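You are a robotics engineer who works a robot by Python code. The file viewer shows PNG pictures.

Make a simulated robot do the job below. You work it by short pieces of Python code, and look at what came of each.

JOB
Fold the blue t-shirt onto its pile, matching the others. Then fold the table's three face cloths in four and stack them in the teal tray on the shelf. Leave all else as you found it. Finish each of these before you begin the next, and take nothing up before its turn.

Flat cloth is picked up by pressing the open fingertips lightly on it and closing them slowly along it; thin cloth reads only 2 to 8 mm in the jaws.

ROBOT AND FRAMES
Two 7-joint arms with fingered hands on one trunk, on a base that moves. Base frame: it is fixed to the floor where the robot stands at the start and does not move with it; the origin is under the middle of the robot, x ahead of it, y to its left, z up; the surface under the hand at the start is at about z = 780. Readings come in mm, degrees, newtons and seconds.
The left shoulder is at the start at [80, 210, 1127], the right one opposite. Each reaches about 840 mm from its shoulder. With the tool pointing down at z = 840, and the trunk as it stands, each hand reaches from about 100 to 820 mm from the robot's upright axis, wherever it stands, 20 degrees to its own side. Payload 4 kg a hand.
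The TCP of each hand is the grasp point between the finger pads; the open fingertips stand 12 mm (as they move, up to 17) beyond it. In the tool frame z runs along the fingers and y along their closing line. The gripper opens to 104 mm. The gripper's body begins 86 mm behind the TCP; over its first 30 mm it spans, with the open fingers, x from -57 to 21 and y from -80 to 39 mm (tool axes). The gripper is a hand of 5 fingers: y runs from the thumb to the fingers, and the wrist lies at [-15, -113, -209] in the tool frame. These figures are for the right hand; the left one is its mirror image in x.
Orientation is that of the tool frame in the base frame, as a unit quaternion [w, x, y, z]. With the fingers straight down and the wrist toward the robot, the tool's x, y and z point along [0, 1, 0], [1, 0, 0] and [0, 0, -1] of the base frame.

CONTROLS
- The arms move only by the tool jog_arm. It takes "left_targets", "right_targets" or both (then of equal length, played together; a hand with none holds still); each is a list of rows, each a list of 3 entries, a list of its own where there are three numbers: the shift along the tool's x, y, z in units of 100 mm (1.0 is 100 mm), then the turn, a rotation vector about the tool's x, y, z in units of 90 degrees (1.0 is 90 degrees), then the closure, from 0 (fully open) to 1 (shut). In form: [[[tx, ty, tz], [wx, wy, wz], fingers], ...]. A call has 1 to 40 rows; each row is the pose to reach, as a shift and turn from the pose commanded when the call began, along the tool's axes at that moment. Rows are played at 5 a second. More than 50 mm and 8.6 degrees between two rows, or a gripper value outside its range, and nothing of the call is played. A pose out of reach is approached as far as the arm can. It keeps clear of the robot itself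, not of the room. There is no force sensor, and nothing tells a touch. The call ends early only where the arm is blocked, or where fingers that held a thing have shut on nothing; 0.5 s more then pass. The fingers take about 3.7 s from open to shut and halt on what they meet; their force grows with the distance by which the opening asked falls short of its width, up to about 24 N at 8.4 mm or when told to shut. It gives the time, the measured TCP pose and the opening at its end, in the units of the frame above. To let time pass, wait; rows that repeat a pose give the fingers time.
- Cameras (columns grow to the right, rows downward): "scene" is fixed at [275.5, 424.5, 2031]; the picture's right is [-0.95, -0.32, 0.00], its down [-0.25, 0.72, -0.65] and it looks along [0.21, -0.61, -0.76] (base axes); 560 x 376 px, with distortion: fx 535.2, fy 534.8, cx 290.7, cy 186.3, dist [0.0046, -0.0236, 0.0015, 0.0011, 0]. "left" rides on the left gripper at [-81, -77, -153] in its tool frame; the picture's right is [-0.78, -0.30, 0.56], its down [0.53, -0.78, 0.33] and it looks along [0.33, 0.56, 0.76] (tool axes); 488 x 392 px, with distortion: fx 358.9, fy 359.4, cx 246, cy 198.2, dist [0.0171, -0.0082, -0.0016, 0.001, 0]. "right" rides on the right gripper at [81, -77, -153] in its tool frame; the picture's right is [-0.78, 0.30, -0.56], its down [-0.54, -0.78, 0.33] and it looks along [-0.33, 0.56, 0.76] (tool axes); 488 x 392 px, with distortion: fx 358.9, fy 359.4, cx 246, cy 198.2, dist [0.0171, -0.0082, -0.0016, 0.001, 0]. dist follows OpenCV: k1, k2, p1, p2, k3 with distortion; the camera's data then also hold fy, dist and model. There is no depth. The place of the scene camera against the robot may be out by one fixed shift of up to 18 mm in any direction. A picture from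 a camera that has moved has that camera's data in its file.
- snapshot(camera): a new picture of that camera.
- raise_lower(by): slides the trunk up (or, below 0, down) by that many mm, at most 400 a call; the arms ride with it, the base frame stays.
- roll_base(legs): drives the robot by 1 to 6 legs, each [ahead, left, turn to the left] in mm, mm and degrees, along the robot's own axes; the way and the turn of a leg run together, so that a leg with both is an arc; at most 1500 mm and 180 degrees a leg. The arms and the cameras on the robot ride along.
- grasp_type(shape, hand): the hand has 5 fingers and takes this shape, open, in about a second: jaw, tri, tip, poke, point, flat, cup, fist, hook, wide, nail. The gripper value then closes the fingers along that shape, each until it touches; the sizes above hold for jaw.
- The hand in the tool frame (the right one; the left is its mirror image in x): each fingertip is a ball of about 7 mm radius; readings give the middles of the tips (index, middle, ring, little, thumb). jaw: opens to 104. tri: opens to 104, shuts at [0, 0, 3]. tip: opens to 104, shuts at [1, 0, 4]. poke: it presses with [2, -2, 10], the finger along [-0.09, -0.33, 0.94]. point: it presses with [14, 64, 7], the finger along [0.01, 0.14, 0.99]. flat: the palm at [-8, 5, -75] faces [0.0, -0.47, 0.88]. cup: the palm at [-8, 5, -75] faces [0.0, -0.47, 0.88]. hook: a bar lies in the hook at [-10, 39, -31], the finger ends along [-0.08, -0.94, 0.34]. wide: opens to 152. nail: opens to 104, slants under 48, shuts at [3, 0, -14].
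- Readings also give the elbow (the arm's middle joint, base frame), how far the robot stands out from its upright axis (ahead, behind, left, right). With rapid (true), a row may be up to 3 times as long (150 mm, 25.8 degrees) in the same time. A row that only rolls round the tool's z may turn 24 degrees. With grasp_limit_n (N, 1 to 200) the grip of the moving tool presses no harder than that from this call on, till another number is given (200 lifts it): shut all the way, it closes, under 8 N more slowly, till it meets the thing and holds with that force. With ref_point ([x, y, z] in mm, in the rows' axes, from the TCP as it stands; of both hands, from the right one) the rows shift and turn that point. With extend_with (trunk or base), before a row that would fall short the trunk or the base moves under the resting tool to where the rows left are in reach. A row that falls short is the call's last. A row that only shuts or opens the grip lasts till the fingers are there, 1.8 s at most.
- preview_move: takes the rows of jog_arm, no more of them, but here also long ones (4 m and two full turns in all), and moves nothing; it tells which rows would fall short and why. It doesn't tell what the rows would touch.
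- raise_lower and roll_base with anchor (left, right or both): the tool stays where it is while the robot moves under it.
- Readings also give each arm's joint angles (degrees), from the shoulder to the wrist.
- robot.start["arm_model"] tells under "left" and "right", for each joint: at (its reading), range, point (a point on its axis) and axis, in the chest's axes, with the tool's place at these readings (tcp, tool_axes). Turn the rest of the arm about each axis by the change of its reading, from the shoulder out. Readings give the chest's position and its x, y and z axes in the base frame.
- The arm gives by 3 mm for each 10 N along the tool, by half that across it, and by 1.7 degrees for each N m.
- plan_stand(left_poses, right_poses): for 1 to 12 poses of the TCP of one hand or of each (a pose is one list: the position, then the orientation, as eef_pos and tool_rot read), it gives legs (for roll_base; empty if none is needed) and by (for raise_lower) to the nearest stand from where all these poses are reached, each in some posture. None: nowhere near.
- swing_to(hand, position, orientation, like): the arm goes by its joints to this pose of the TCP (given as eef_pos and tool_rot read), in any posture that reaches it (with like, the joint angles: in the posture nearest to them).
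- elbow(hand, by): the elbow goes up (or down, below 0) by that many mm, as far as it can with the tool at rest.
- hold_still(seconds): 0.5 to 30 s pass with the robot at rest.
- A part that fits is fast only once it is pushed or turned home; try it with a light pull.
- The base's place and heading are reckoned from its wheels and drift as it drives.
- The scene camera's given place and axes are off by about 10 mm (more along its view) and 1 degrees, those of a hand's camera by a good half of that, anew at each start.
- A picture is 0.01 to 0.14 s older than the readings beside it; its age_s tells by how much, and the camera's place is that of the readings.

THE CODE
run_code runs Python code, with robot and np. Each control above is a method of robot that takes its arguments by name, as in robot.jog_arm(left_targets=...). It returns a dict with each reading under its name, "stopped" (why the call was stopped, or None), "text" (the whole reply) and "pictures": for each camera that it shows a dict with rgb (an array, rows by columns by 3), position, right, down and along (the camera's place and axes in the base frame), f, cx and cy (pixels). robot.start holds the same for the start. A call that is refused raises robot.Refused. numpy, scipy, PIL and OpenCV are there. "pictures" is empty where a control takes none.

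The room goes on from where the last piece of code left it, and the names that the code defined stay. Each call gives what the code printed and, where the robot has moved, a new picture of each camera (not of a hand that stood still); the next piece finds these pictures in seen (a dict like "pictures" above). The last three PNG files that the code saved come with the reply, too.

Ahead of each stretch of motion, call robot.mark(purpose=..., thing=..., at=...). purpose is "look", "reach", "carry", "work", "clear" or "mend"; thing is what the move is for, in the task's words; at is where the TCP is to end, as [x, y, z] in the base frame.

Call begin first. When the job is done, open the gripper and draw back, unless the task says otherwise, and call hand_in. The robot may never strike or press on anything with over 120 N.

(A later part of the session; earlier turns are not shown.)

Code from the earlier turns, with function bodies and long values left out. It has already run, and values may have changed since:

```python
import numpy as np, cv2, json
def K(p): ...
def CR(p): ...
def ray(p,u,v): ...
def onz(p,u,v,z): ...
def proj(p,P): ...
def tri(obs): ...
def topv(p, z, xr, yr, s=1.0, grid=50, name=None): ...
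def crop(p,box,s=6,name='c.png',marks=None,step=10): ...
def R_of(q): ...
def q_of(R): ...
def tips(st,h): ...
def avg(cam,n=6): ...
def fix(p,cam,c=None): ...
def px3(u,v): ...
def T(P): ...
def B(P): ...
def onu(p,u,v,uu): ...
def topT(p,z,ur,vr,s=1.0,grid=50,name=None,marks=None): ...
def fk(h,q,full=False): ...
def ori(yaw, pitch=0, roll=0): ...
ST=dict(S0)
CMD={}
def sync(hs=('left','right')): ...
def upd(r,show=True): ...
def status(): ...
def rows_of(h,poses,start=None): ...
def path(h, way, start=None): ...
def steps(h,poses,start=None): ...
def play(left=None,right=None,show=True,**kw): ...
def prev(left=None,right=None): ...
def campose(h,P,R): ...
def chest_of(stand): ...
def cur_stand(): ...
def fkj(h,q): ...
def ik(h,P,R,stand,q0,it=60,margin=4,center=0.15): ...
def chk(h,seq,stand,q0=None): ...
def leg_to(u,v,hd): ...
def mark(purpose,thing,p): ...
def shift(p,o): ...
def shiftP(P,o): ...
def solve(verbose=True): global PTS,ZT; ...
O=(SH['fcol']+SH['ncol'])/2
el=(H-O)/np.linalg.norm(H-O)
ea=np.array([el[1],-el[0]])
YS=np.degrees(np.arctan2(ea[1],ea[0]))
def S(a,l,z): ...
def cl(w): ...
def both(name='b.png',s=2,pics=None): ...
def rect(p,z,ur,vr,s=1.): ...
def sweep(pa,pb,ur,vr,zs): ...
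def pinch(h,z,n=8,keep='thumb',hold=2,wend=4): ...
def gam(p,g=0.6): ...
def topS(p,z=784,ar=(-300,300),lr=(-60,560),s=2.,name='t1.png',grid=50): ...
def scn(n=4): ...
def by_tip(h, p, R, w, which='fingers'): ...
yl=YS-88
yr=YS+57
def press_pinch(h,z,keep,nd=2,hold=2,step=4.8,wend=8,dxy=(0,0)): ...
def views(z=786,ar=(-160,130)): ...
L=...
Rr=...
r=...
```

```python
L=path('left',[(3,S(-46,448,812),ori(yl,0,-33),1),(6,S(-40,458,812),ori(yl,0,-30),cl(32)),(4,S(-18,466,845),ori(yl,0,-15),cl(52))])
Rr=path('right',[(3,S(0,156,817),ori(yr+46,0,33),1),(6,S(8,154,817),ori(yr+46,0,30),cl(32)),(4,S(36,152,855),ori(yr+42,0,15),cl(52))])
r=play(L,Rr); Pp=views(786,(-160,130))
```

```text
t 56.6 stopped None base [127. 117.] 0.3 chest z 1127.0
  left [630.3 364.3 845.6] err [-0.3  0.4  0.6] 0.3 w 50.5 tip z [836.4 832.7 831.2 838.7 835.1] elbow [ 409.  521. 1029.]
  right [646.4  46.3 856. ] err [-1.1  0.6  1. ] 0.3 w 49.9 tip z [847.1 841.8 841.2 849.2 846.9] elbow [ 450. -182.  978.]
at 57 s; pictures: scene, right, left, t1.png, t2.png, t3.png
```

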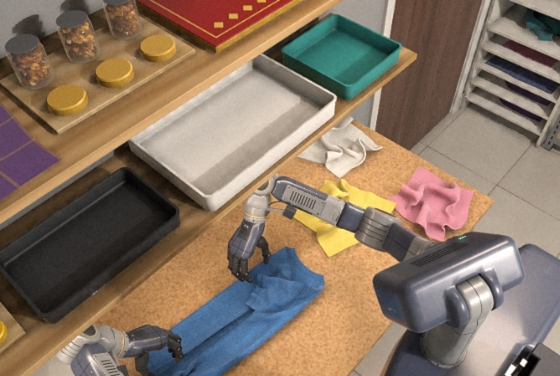

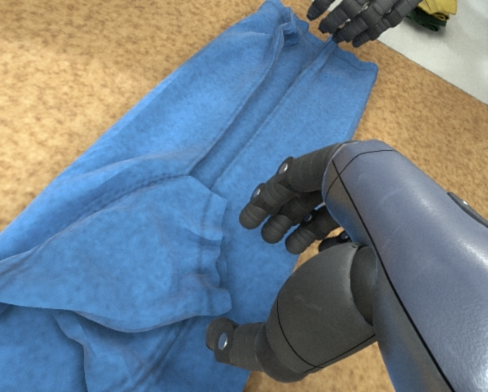

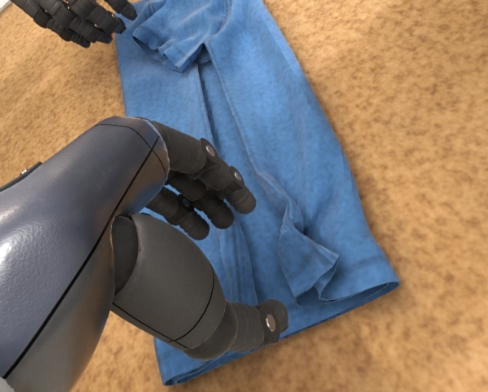

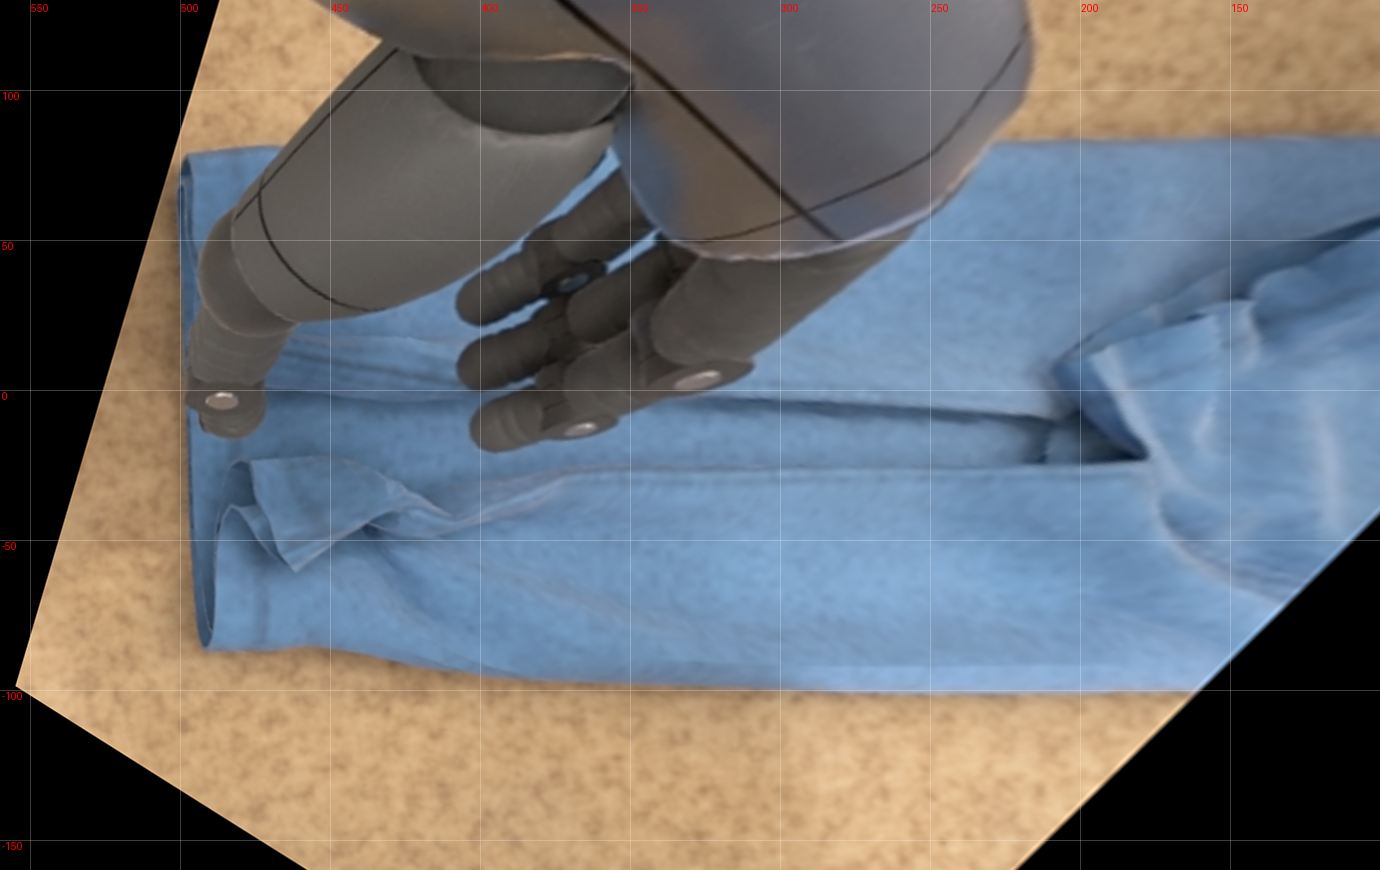

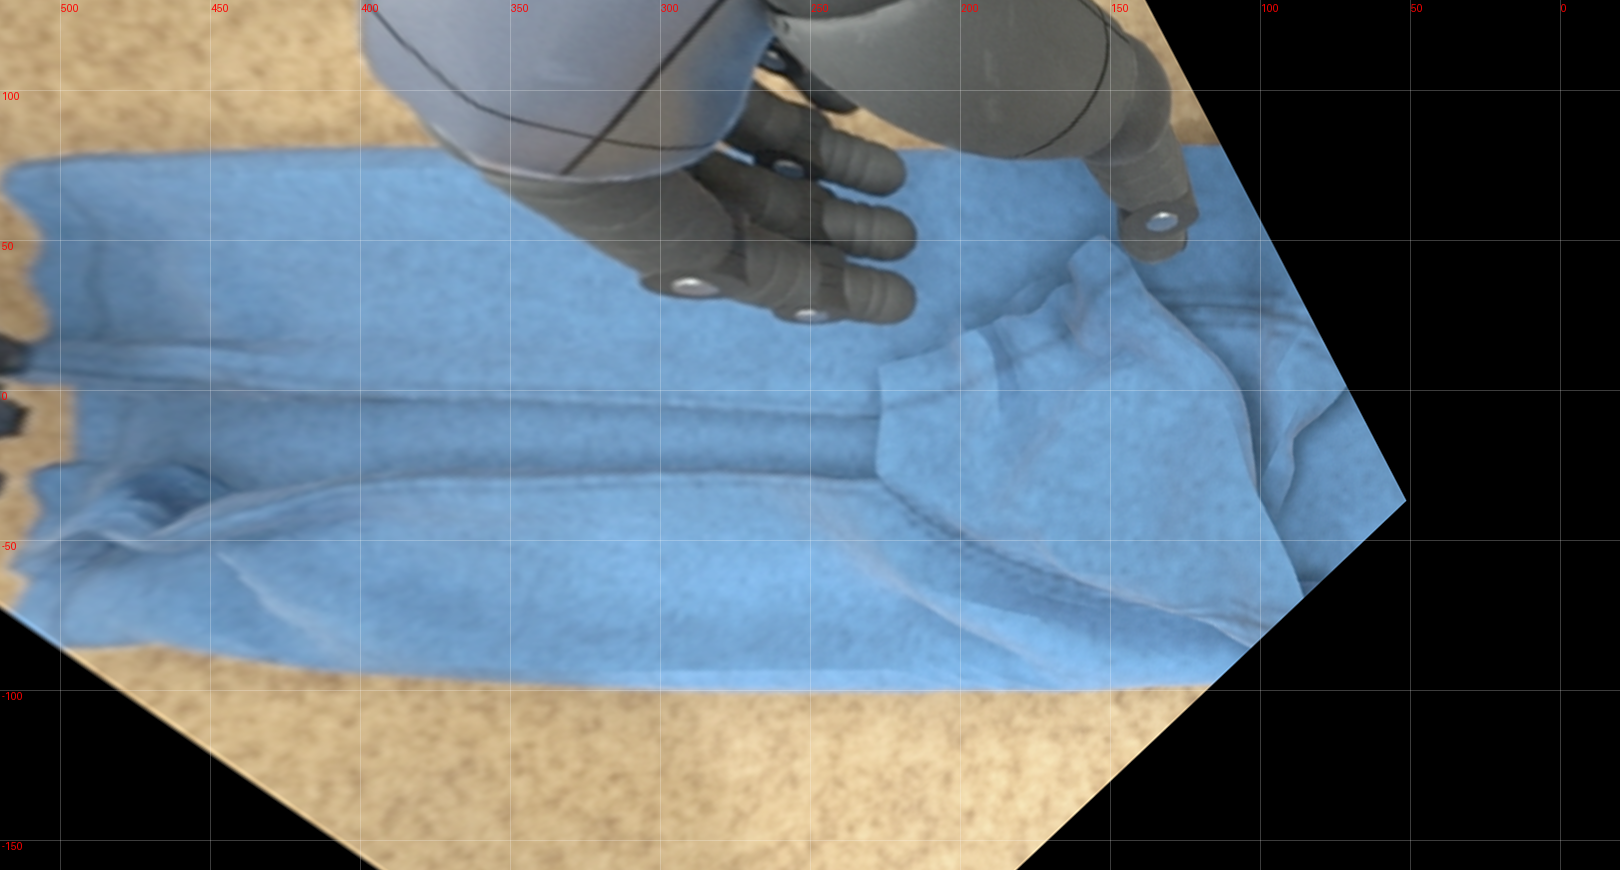

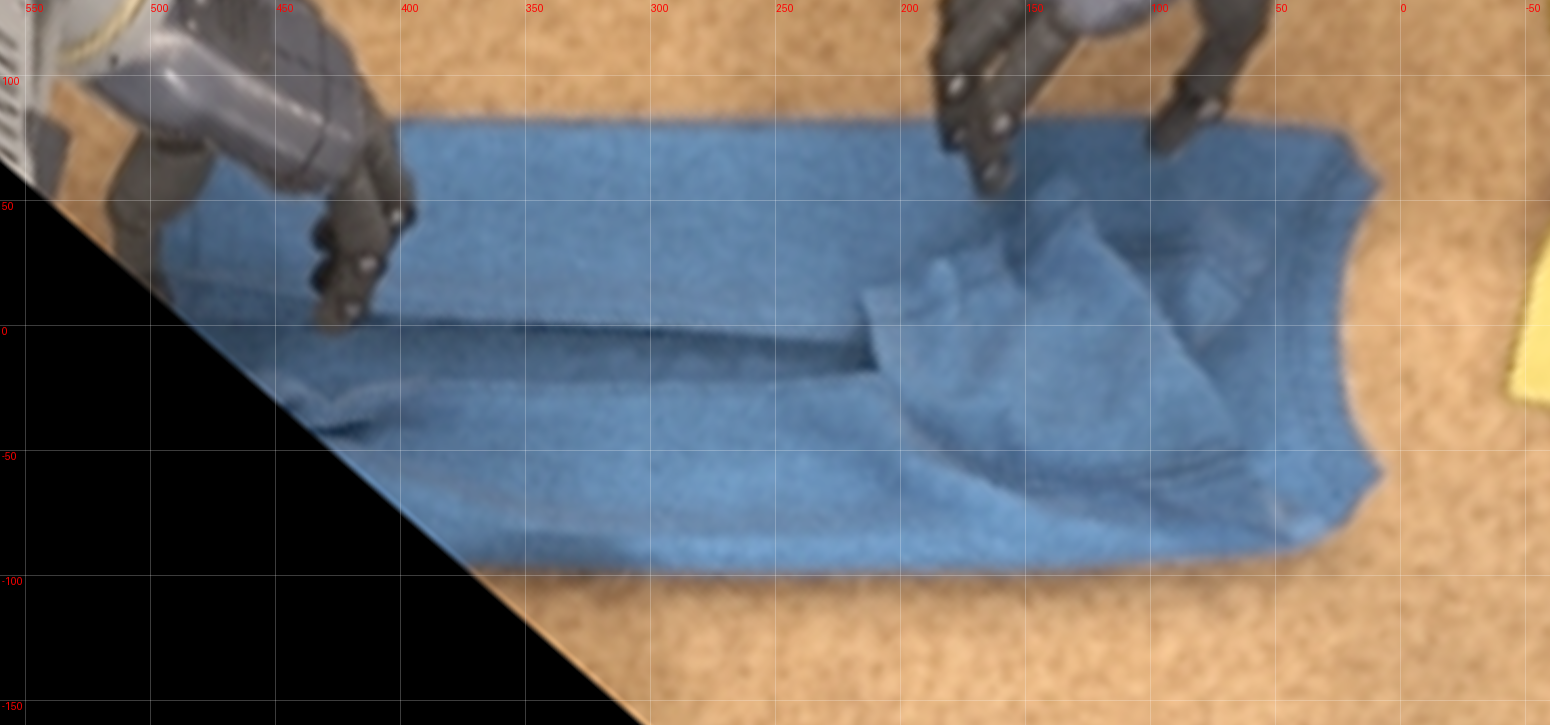

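```python
yl=YS-88; yr=YS+86
L=path('left',[(7,S(50,468,836),ori(yl,1),cl(46)),(5,S(52,466,815),ori(yl,1),cl(46)),(3,S(52,466,802),ori(yl,1),cl(46))])
Rr=path('right',[(4,S(-20,230,858),ori(yr,0,5),cl(48)),(8,S(-66,458,828),ori(yr,1),cl(48)),(3,S(-66,463,803),ori(yr,1),cl(48))])
print(steps('left',L),steps('right',Rr)); r=prev(L,Rr)
st=cur_stand()
chk('left',[(S(52,450,792),ori(yl)),(S(52,260,900),ori(yl,-10)),(S(52,80,820),ori(yl,-25))],st)
chk('right',[(S(-66,440,792),ori(yr)),(S(-66,260,900),ori(yr,20)),(S(-66,80,820),ori(yr,40))],st)
```

```text
(np.float64(14.4), np.float64(2.1)) (np.float64(37.9), np.float64(4.1))
every row is in reach
left fingertips at the last pose, as now bent (base frame): [[762.0, 35.0, 799.0], [777.0, 27.0, 799.0], [792.0, 20.0, 803.0], [804.0, 10.0, 815.0], [798.0, 90.0, 799.0]]
right fingertips at the last pose, as now bent (base frame): [[691.0, 148.0, 800.0], [705.0, 138.0, 800.0], [720.0, 129.0, 804.0], [733.0, 122.0, 816.0], [660.0, 88.0, 800.0]]
left [698. 340. 792.] err 0.0 q [ 32.  68. -68.  40.  97. -88. -92.] elbow [ 425.  492. 1009.] wrist [ 722.  452. 1001.]
left [676. 151. 900.] err 0.0 q [ 15.  80. -72.  58.  94. -84. -55.] elbow [ 481.  425. 1068.] wrist [ 697.  225. 1126.]
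left [655. -28. 820.] err 0.1 q [-27.  81. -78.  20.  85. -78. -50.] elbow [ 476.  214. 1076.] wrist [ 671.  -14. 1058.]
right [580. 344. 792.] err 0.0 q [-18.  55. -50.  58.  52. -63. -22.] elbow [435. -32. 944.] wrist [ 574.  229. 1001.]
right [559. 165. 900.] err 0.0 q [ 22.  36. -46. 101.  66. -77. -35.] elbow [ 355. -167.  878.] wrist [ 540.  -13. 1058.]
right [538. -14. 820.] err 0.1 q [ 60.  16. -44.  88.  89. -97. -81.] elbow [ 229. -161.  836.] wrist [ 511. -234.  907.]
at 57 s; pictures: scene
```

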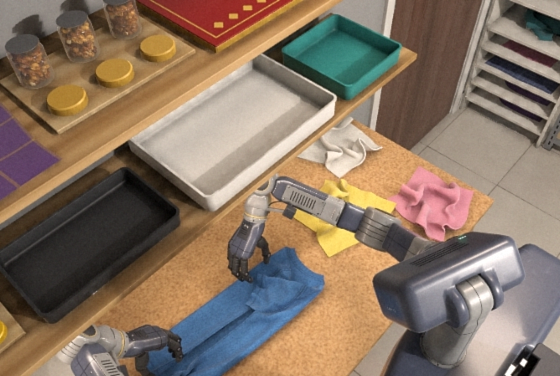

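```python
def hand_spheres(h,P,R):
    s=1 if h=='right' else -1
    loc=[((0,50,-25),16),((-40,45,-35),16),((5,58,-55),20),((-38,50,-65),20),((0,35,-90),24),((-35,30,-90),24),((-15,-15,-110),44),((0,-48,-55),24),((-15,-60,-145),44),((-15,-113,-209),58),((88,-85,-166),27)]
    return [(T(P+R@np.array([s*a,b,c])),r_) for (a,b,c),r_ in loc]
BOX={'shelf':([640,-600,1148],[960,900,1182]),'upper':([636,-600,1470],[960,900,1505]),'wall':([937,-2000,0],[1200,2000,2500]),'sidewall':([-2000,897,0],[2000,1200,2500]),'table':([318,-622,740],[937,897,780])}
def dbox(p,b): return np.linalg.norm(np.maximum(0,np.maximum(np.array(b[0])-p,p-np.array(b[1]))))
def clear(h,poses,stand=None,q0=None,skip=(),verbose=True):
    stand=stand or cur_stand(); q=np.array(ST[h+'_joint angles'] if q0 is None else q0); best={}; emax=0
    for i,(P,R,g) in enumerate(poses):
        q,e,pts=ik(h,P,R,stand,q,it=20); emax=max(emax,e)
        sp=hand_spheres(h,P,R)+[(pts[3]+(pts[5]-pts[3])*t,45) for t in (0.25,.5,.75)]+[(pts[3],55)]
        for n,b in BOX.items():
            if n in skip: continue
            d,j=min((dbox(p,b)-r_,j) for j,(p,r_) in enumerate(sp))
            if n not in best or d<best[n][0]: best[n]=(round(float(d)),i,j)
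    if verbose: print(h,'ik err',round(emax,1),{k:v for k,v in best.items() if v[0]<60},'q',q.round(0))
    return q
clear('left',L); clear('right',Rr)
mark('reach','blue t-shirt, hem corners',S(52,466,792))
r=play(L,Rr)
Pp=both(pics={c:gam(avg(c,3),.7) for c in ('left','right')})
```

```text
left ik err 0.1 {'shelf': (43, 2, 9), 'table': (32, 14, 0)} q [ 34.  72. -74.  38. 104. -87. -95.]
right ik err 0.1 {'shelf': (27, 2, 9), 'table': (33, 14, 0)} q [-17.  64. -67.  54.  67. -55. -17.]
t 60.5 stopped None base [127. 117.] 0.3 chest z 1126.7
  left [700.  356.3 803. ] err [-0.1  0.6  1. ] 0.4 w 46.8 tip z [793.2 792.8 797.  809.3 792.7] elbow [ 423.  499. 1019.]
  right [582.  367.9 803.3] err [-0.6  1.4  0.3] 0.3 w 47.1 tip z [792.4 792.  797.2 809.1 792.1] elbow [447. -21. 965.]
at 60 s; pictures: scene, right, left, b.png
```

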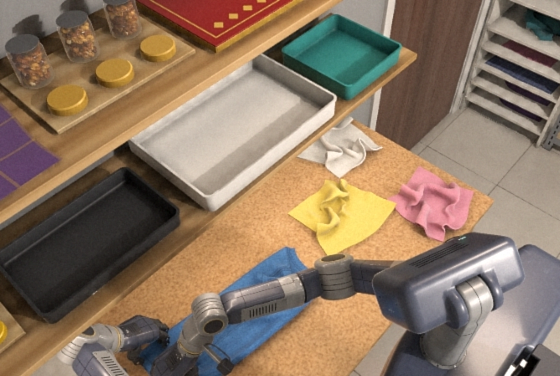

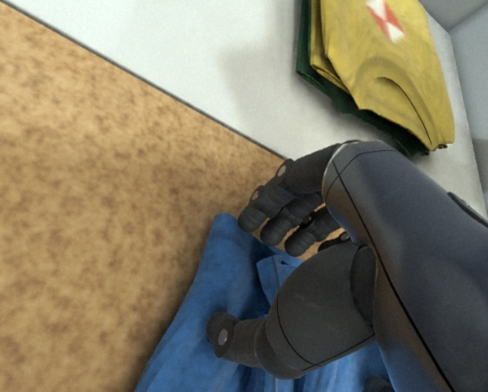

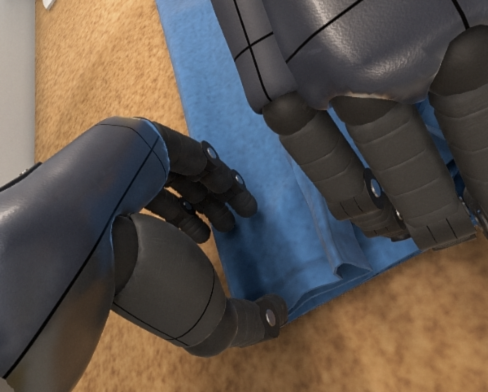

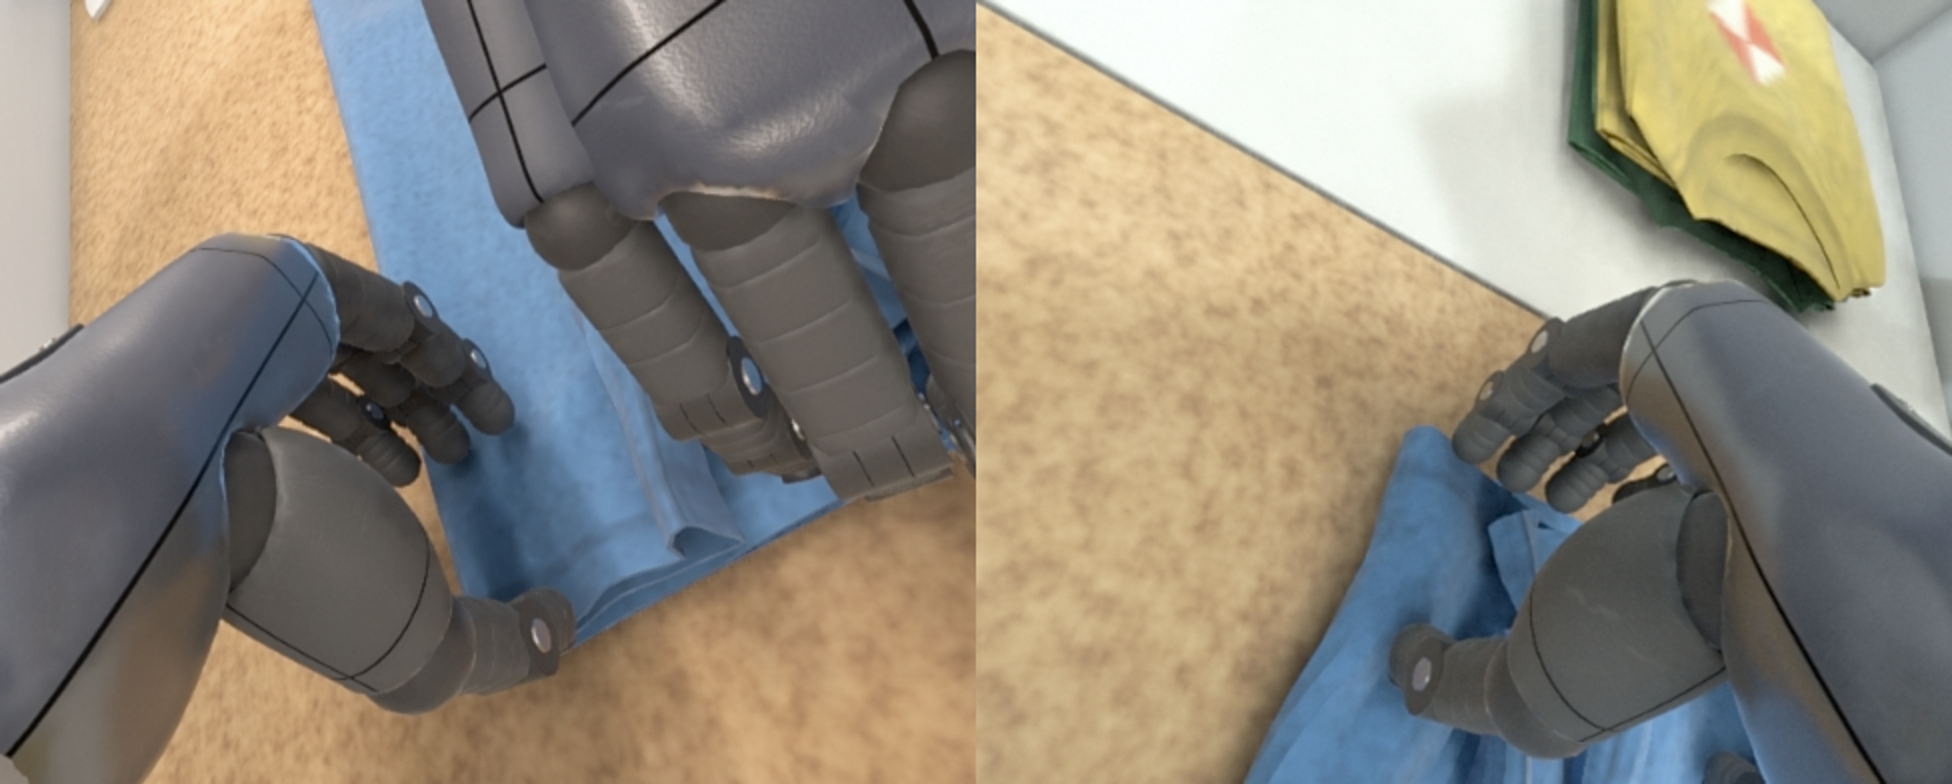

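```python
PILE_R=avg('right',5)
mark('work','blue t-shirt, fold the hem up to the shoulders',S(52,85,820))
r=play(press_pinch('left',791.3,'fingers',nd=3,dxy=-2*el),press_pinch('right',791.3,-0.6,nd=3,dxy=-4*el)); print(ST['left_fingertips'],ST['right_fingertips'])
Pp=both(pics={c:gam(avg(c,3),.7) for c in ('left','right')})
def AL(h): 
    p=T(CMD[h][0]); return np.array([(p[:2]-O)@ea,(p[:2]-O)@el,p[2]]).round(1)
print(AL('left'),AL('right'))
```

```text
t 64.0 stopped None base [127. 117.] 0.3 chest z 1126.8
  left [698.5 336.5 795. ] err [0.2 1.8 3.7] 0.3 w 8.2 tip z [784.8 785.9 786.8 799.8 788.9] elbow [ 423.  494. 1011.]
  right [578.9 352.9 793.7] err [-0.9  2.2  2.4] 0.4 w 9.9 tip z [782.1 782.1 785.7 799.  787.5] elbow [442. -35. 953.]
[[-7.1, 12.4, 3.4], [11.4, 10.6, 2.4], [28.2, 5.8, 1.4], [41.5, 7.4, -11.5], [-2.9, -3.2, -1.0]] [[6.1, 14.0, 4.9], [-10.9, 13.3, 4.9], [-27.9, 8.9, 1.3], [-41.8, 9.5, -11.9], [1.6, -1.4, -0.8]]
[ 52.7 445.  791.3] [-66.8 447.  791.3]
at 64 s; pictures: scene, right, left, b.png
```

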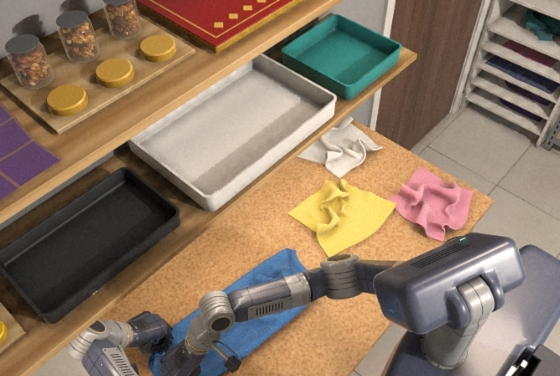

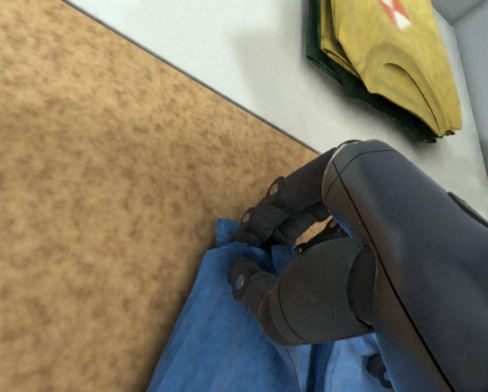

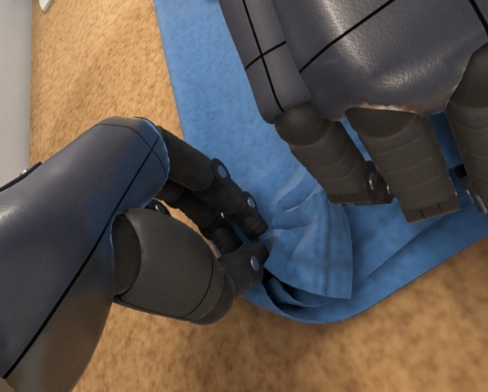

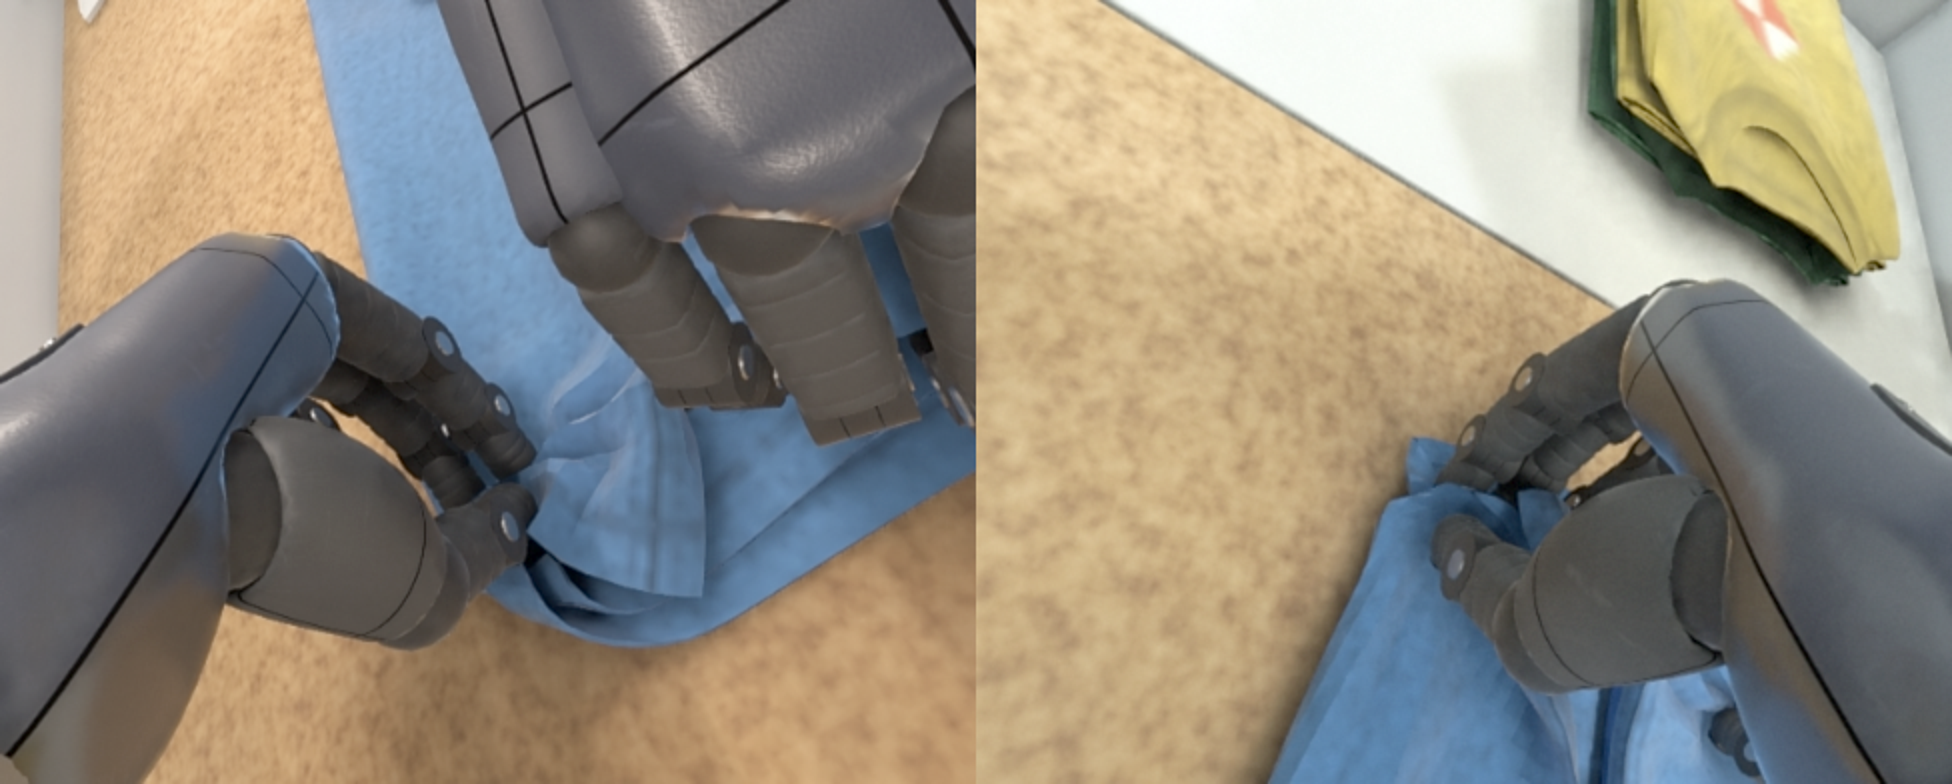

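```python
L=path('left',[(4,S(53,420,852),ori(yl,10),1),(4,S(53,345,905),ori(yl,20),1),(3,S(53,265,922),ori(yl,22),1)])
Rr=path('right',[(4,S(-68,422,852),ori(yr,5),1),(4,S(-68,346,905),ori(yr,12),1),(3,S(-68,265,922),ori(yr,20),1)])
print(steps('left',L),steps('right',Rr)); clear('left',L); clear('right',Rr); r=prev(L,Rr)
if 'every row' in r['text']:
    r=play(L,Rr); Pp=both(pics={c:gam(avg(c,3),.7) for c in ('left','right')}); crop(gam(avg('scene',3),.8),(100,190,390,376),5,'c3.png')
```

```text
(np.float64(34.2), np.float64(2.5)) (np.float64(34.6), np.float64(2.7))
left ik err 0.0 {'shelf': (17, 10, 9), 'table': (30, 0, 0)} q [ 25.  67. -58.  57. 109. -82. -71.]
right ik err 0.0 {'shelf': (49, 7, 9), 'table': (29, 0, 0)} q [ 28.  47. -58. 102.  73. -70. -28.]
every row is in reach
left fingertips at the last pose, as now bent (base frame): [[673.0, -122.0, 923.0], [690.0, -129.0, 924.0], [707.0, -132.0, 924.0], [721.0, -136.0, 937.0], [684.0, -110.0, 921.0]]
right fingertips at the last pose, as now bent (base frame): [[582.0, -40.0, 924.0], [596.0, -50.0, 923.0], [607.0, -64.0, 924.0], [617.0, -76.0, 937.0], [577.0, -56.0, 923.0]]
t 67.7 stopped None base [127. 118.] 0.3 chest z 1127.6
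  left [676.7 156.3 922.3] err [-0.9  0.3  0.3] 0.3 w 1.8 tip z [915.9 915.2 916.  927.6 915.7] elbow [ 440.  465. 1007.]
  right [556.6 170.7 922.6] err [-0.8  0.6  0.6] 0.3 w 9.2 tip z [915.7 915.5 918.  929.5 915.9] elbow [ 374. -179.  894.]
at 68 s; pictures: scene, right, left, b.png, c3.png
```

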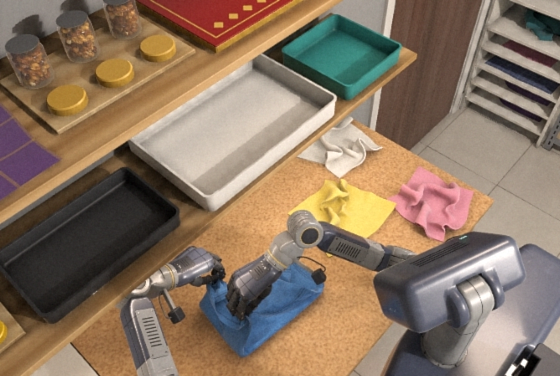

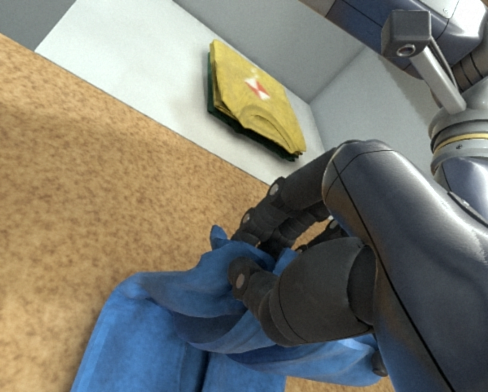

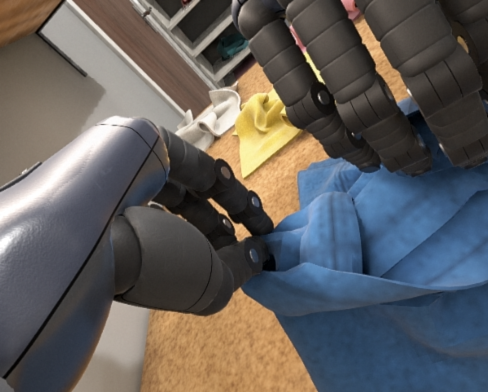

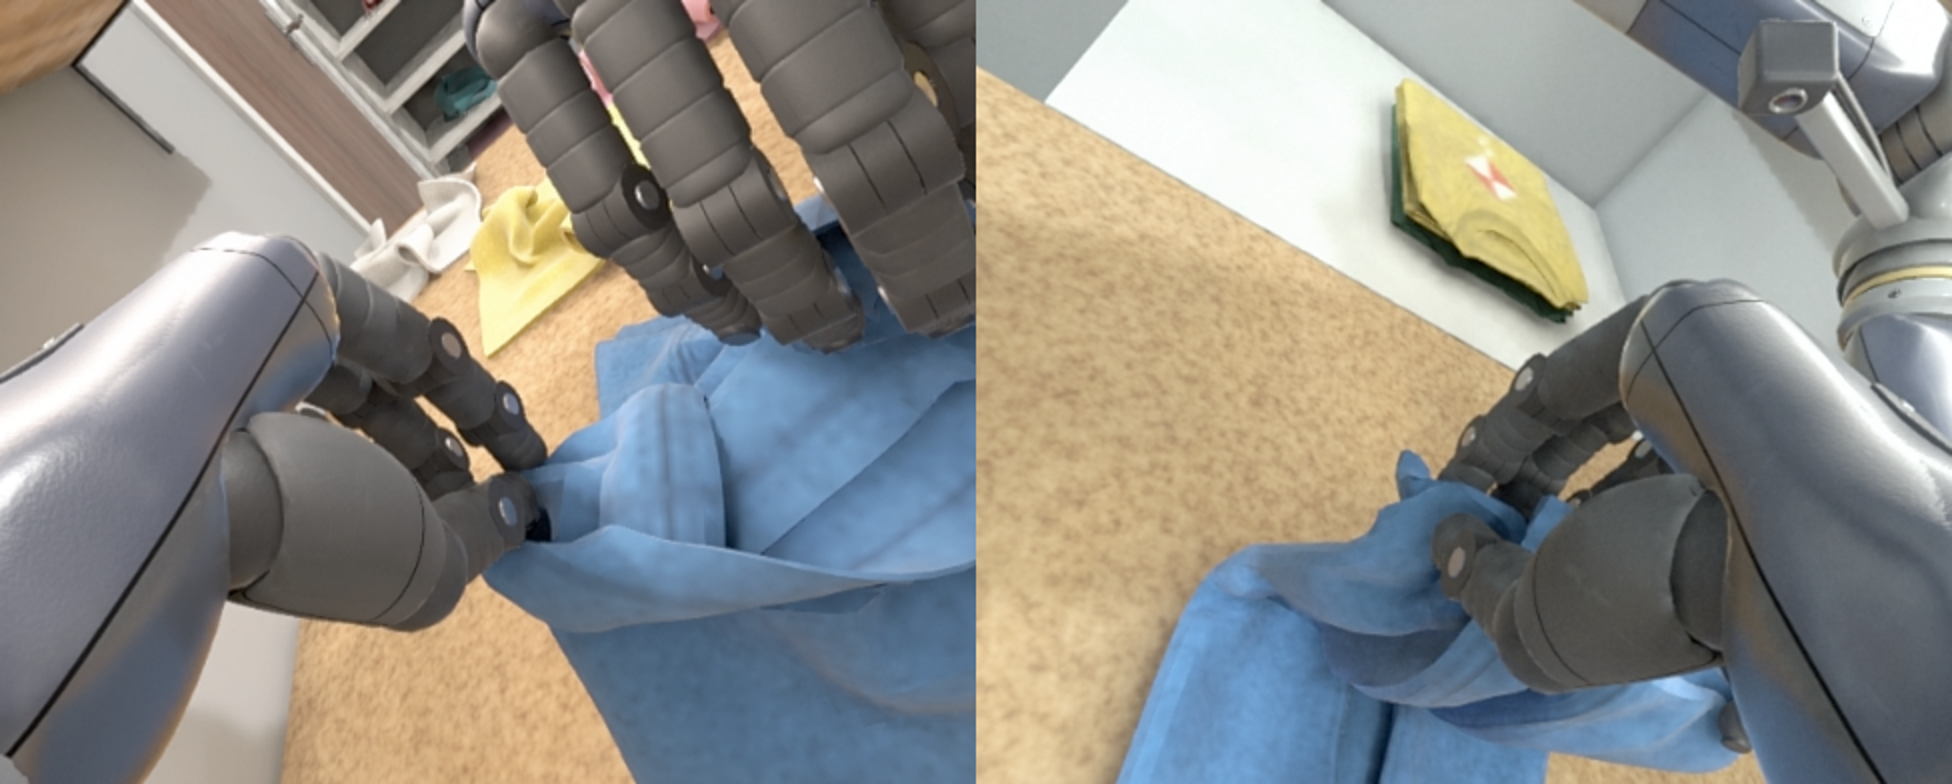

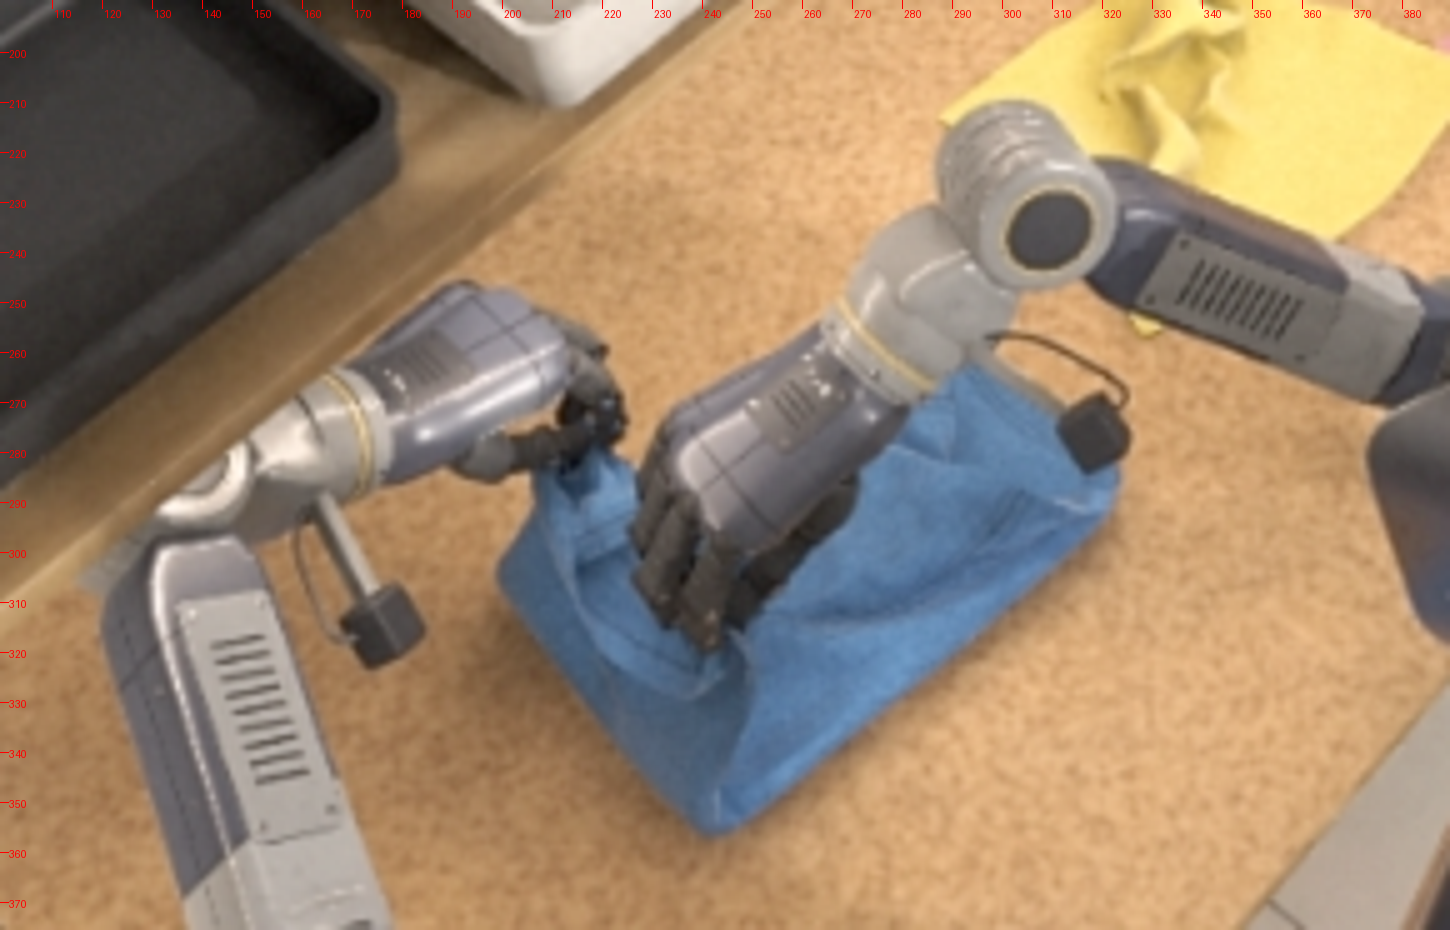

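```python
APEX_R=robot.snapshot(camera='right')['pictures']['right']
L=path('left',[(4,S(54,175,893),ori(yl,12),1),(4,S(55,108,836),ori(yl,-14),1)])
Rr=path('right',[(4,S(-70,175,895),ori(yr,30),1),(4,S(-71,106,838),ori(yr,40),1)])
print(steps('left',L),steps('right',Rr)); clear('left',L); clear('right',Rr); r=prev(L,Rr)
if 'every row' in r['text']:
    r=play(L,Rr); Pp=both(pics={c:gam(avg(c,3),.7) for c in ('left','right')}); topS(gam(scn(),.8),790,(-160,160),(-60,400),3,'t3.png')
    topS(fix(Pp['right'],'right'),790,(-160,130),(-20,400),3,'t2.png')
```

```text
(np.float64(31.2), np.float64(6.5)) (np.float64(31.0), np.float64(2.5))
left ik err 0.0 {'shelf': (11, 1, 9), 'table': (52, 7, 0)} q [-11.  77. -72.  39.  85. -76. -49.]
right ik err 0.0 {'table': (33, 2, 14)} q [ 72.  21. -65.  93.  95. -86. -77.]
every row is in reach
left fingertips at the last pose, as now bent (base frame): [[596.0, -258.0, 829.0], [618.0, -261.0, 833.0], [634.0, -267.0, 835.0], [645.0, -278.0, 847.0], [606.0, -250.0, 837.0]]
right fingertips at the last pose, as now bent (base frame): [[502.0, -178.0, 845.0], [515.0, -188.0, 844.0], [526.0, -203.0, 843.0], [534.0, -217.0, 853.0], [496.0, -193.0, 838.0]]
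t 70.6 stopped None base [127. 117.] 0.3 chest z 1127.7
  left [6.596e+02 5.000e-01 8.366e+02] err [-1.6  0.7  0.6] 0.2 w 1.6 tip z [822.3 826.3 828.2 839.9 830. ] elbow [ 496.  301. 1069.]
  right [535.5  13.2 838.8] err [-0.3  0.7  0.8] 0.2 w 5.8 tip z [837.2 836.5 835.9 846.  830.8] elbow [ 227. -146.  833.]
at 71 s; pictures: scene, right, left, b.png, t3.png, t2.png
```

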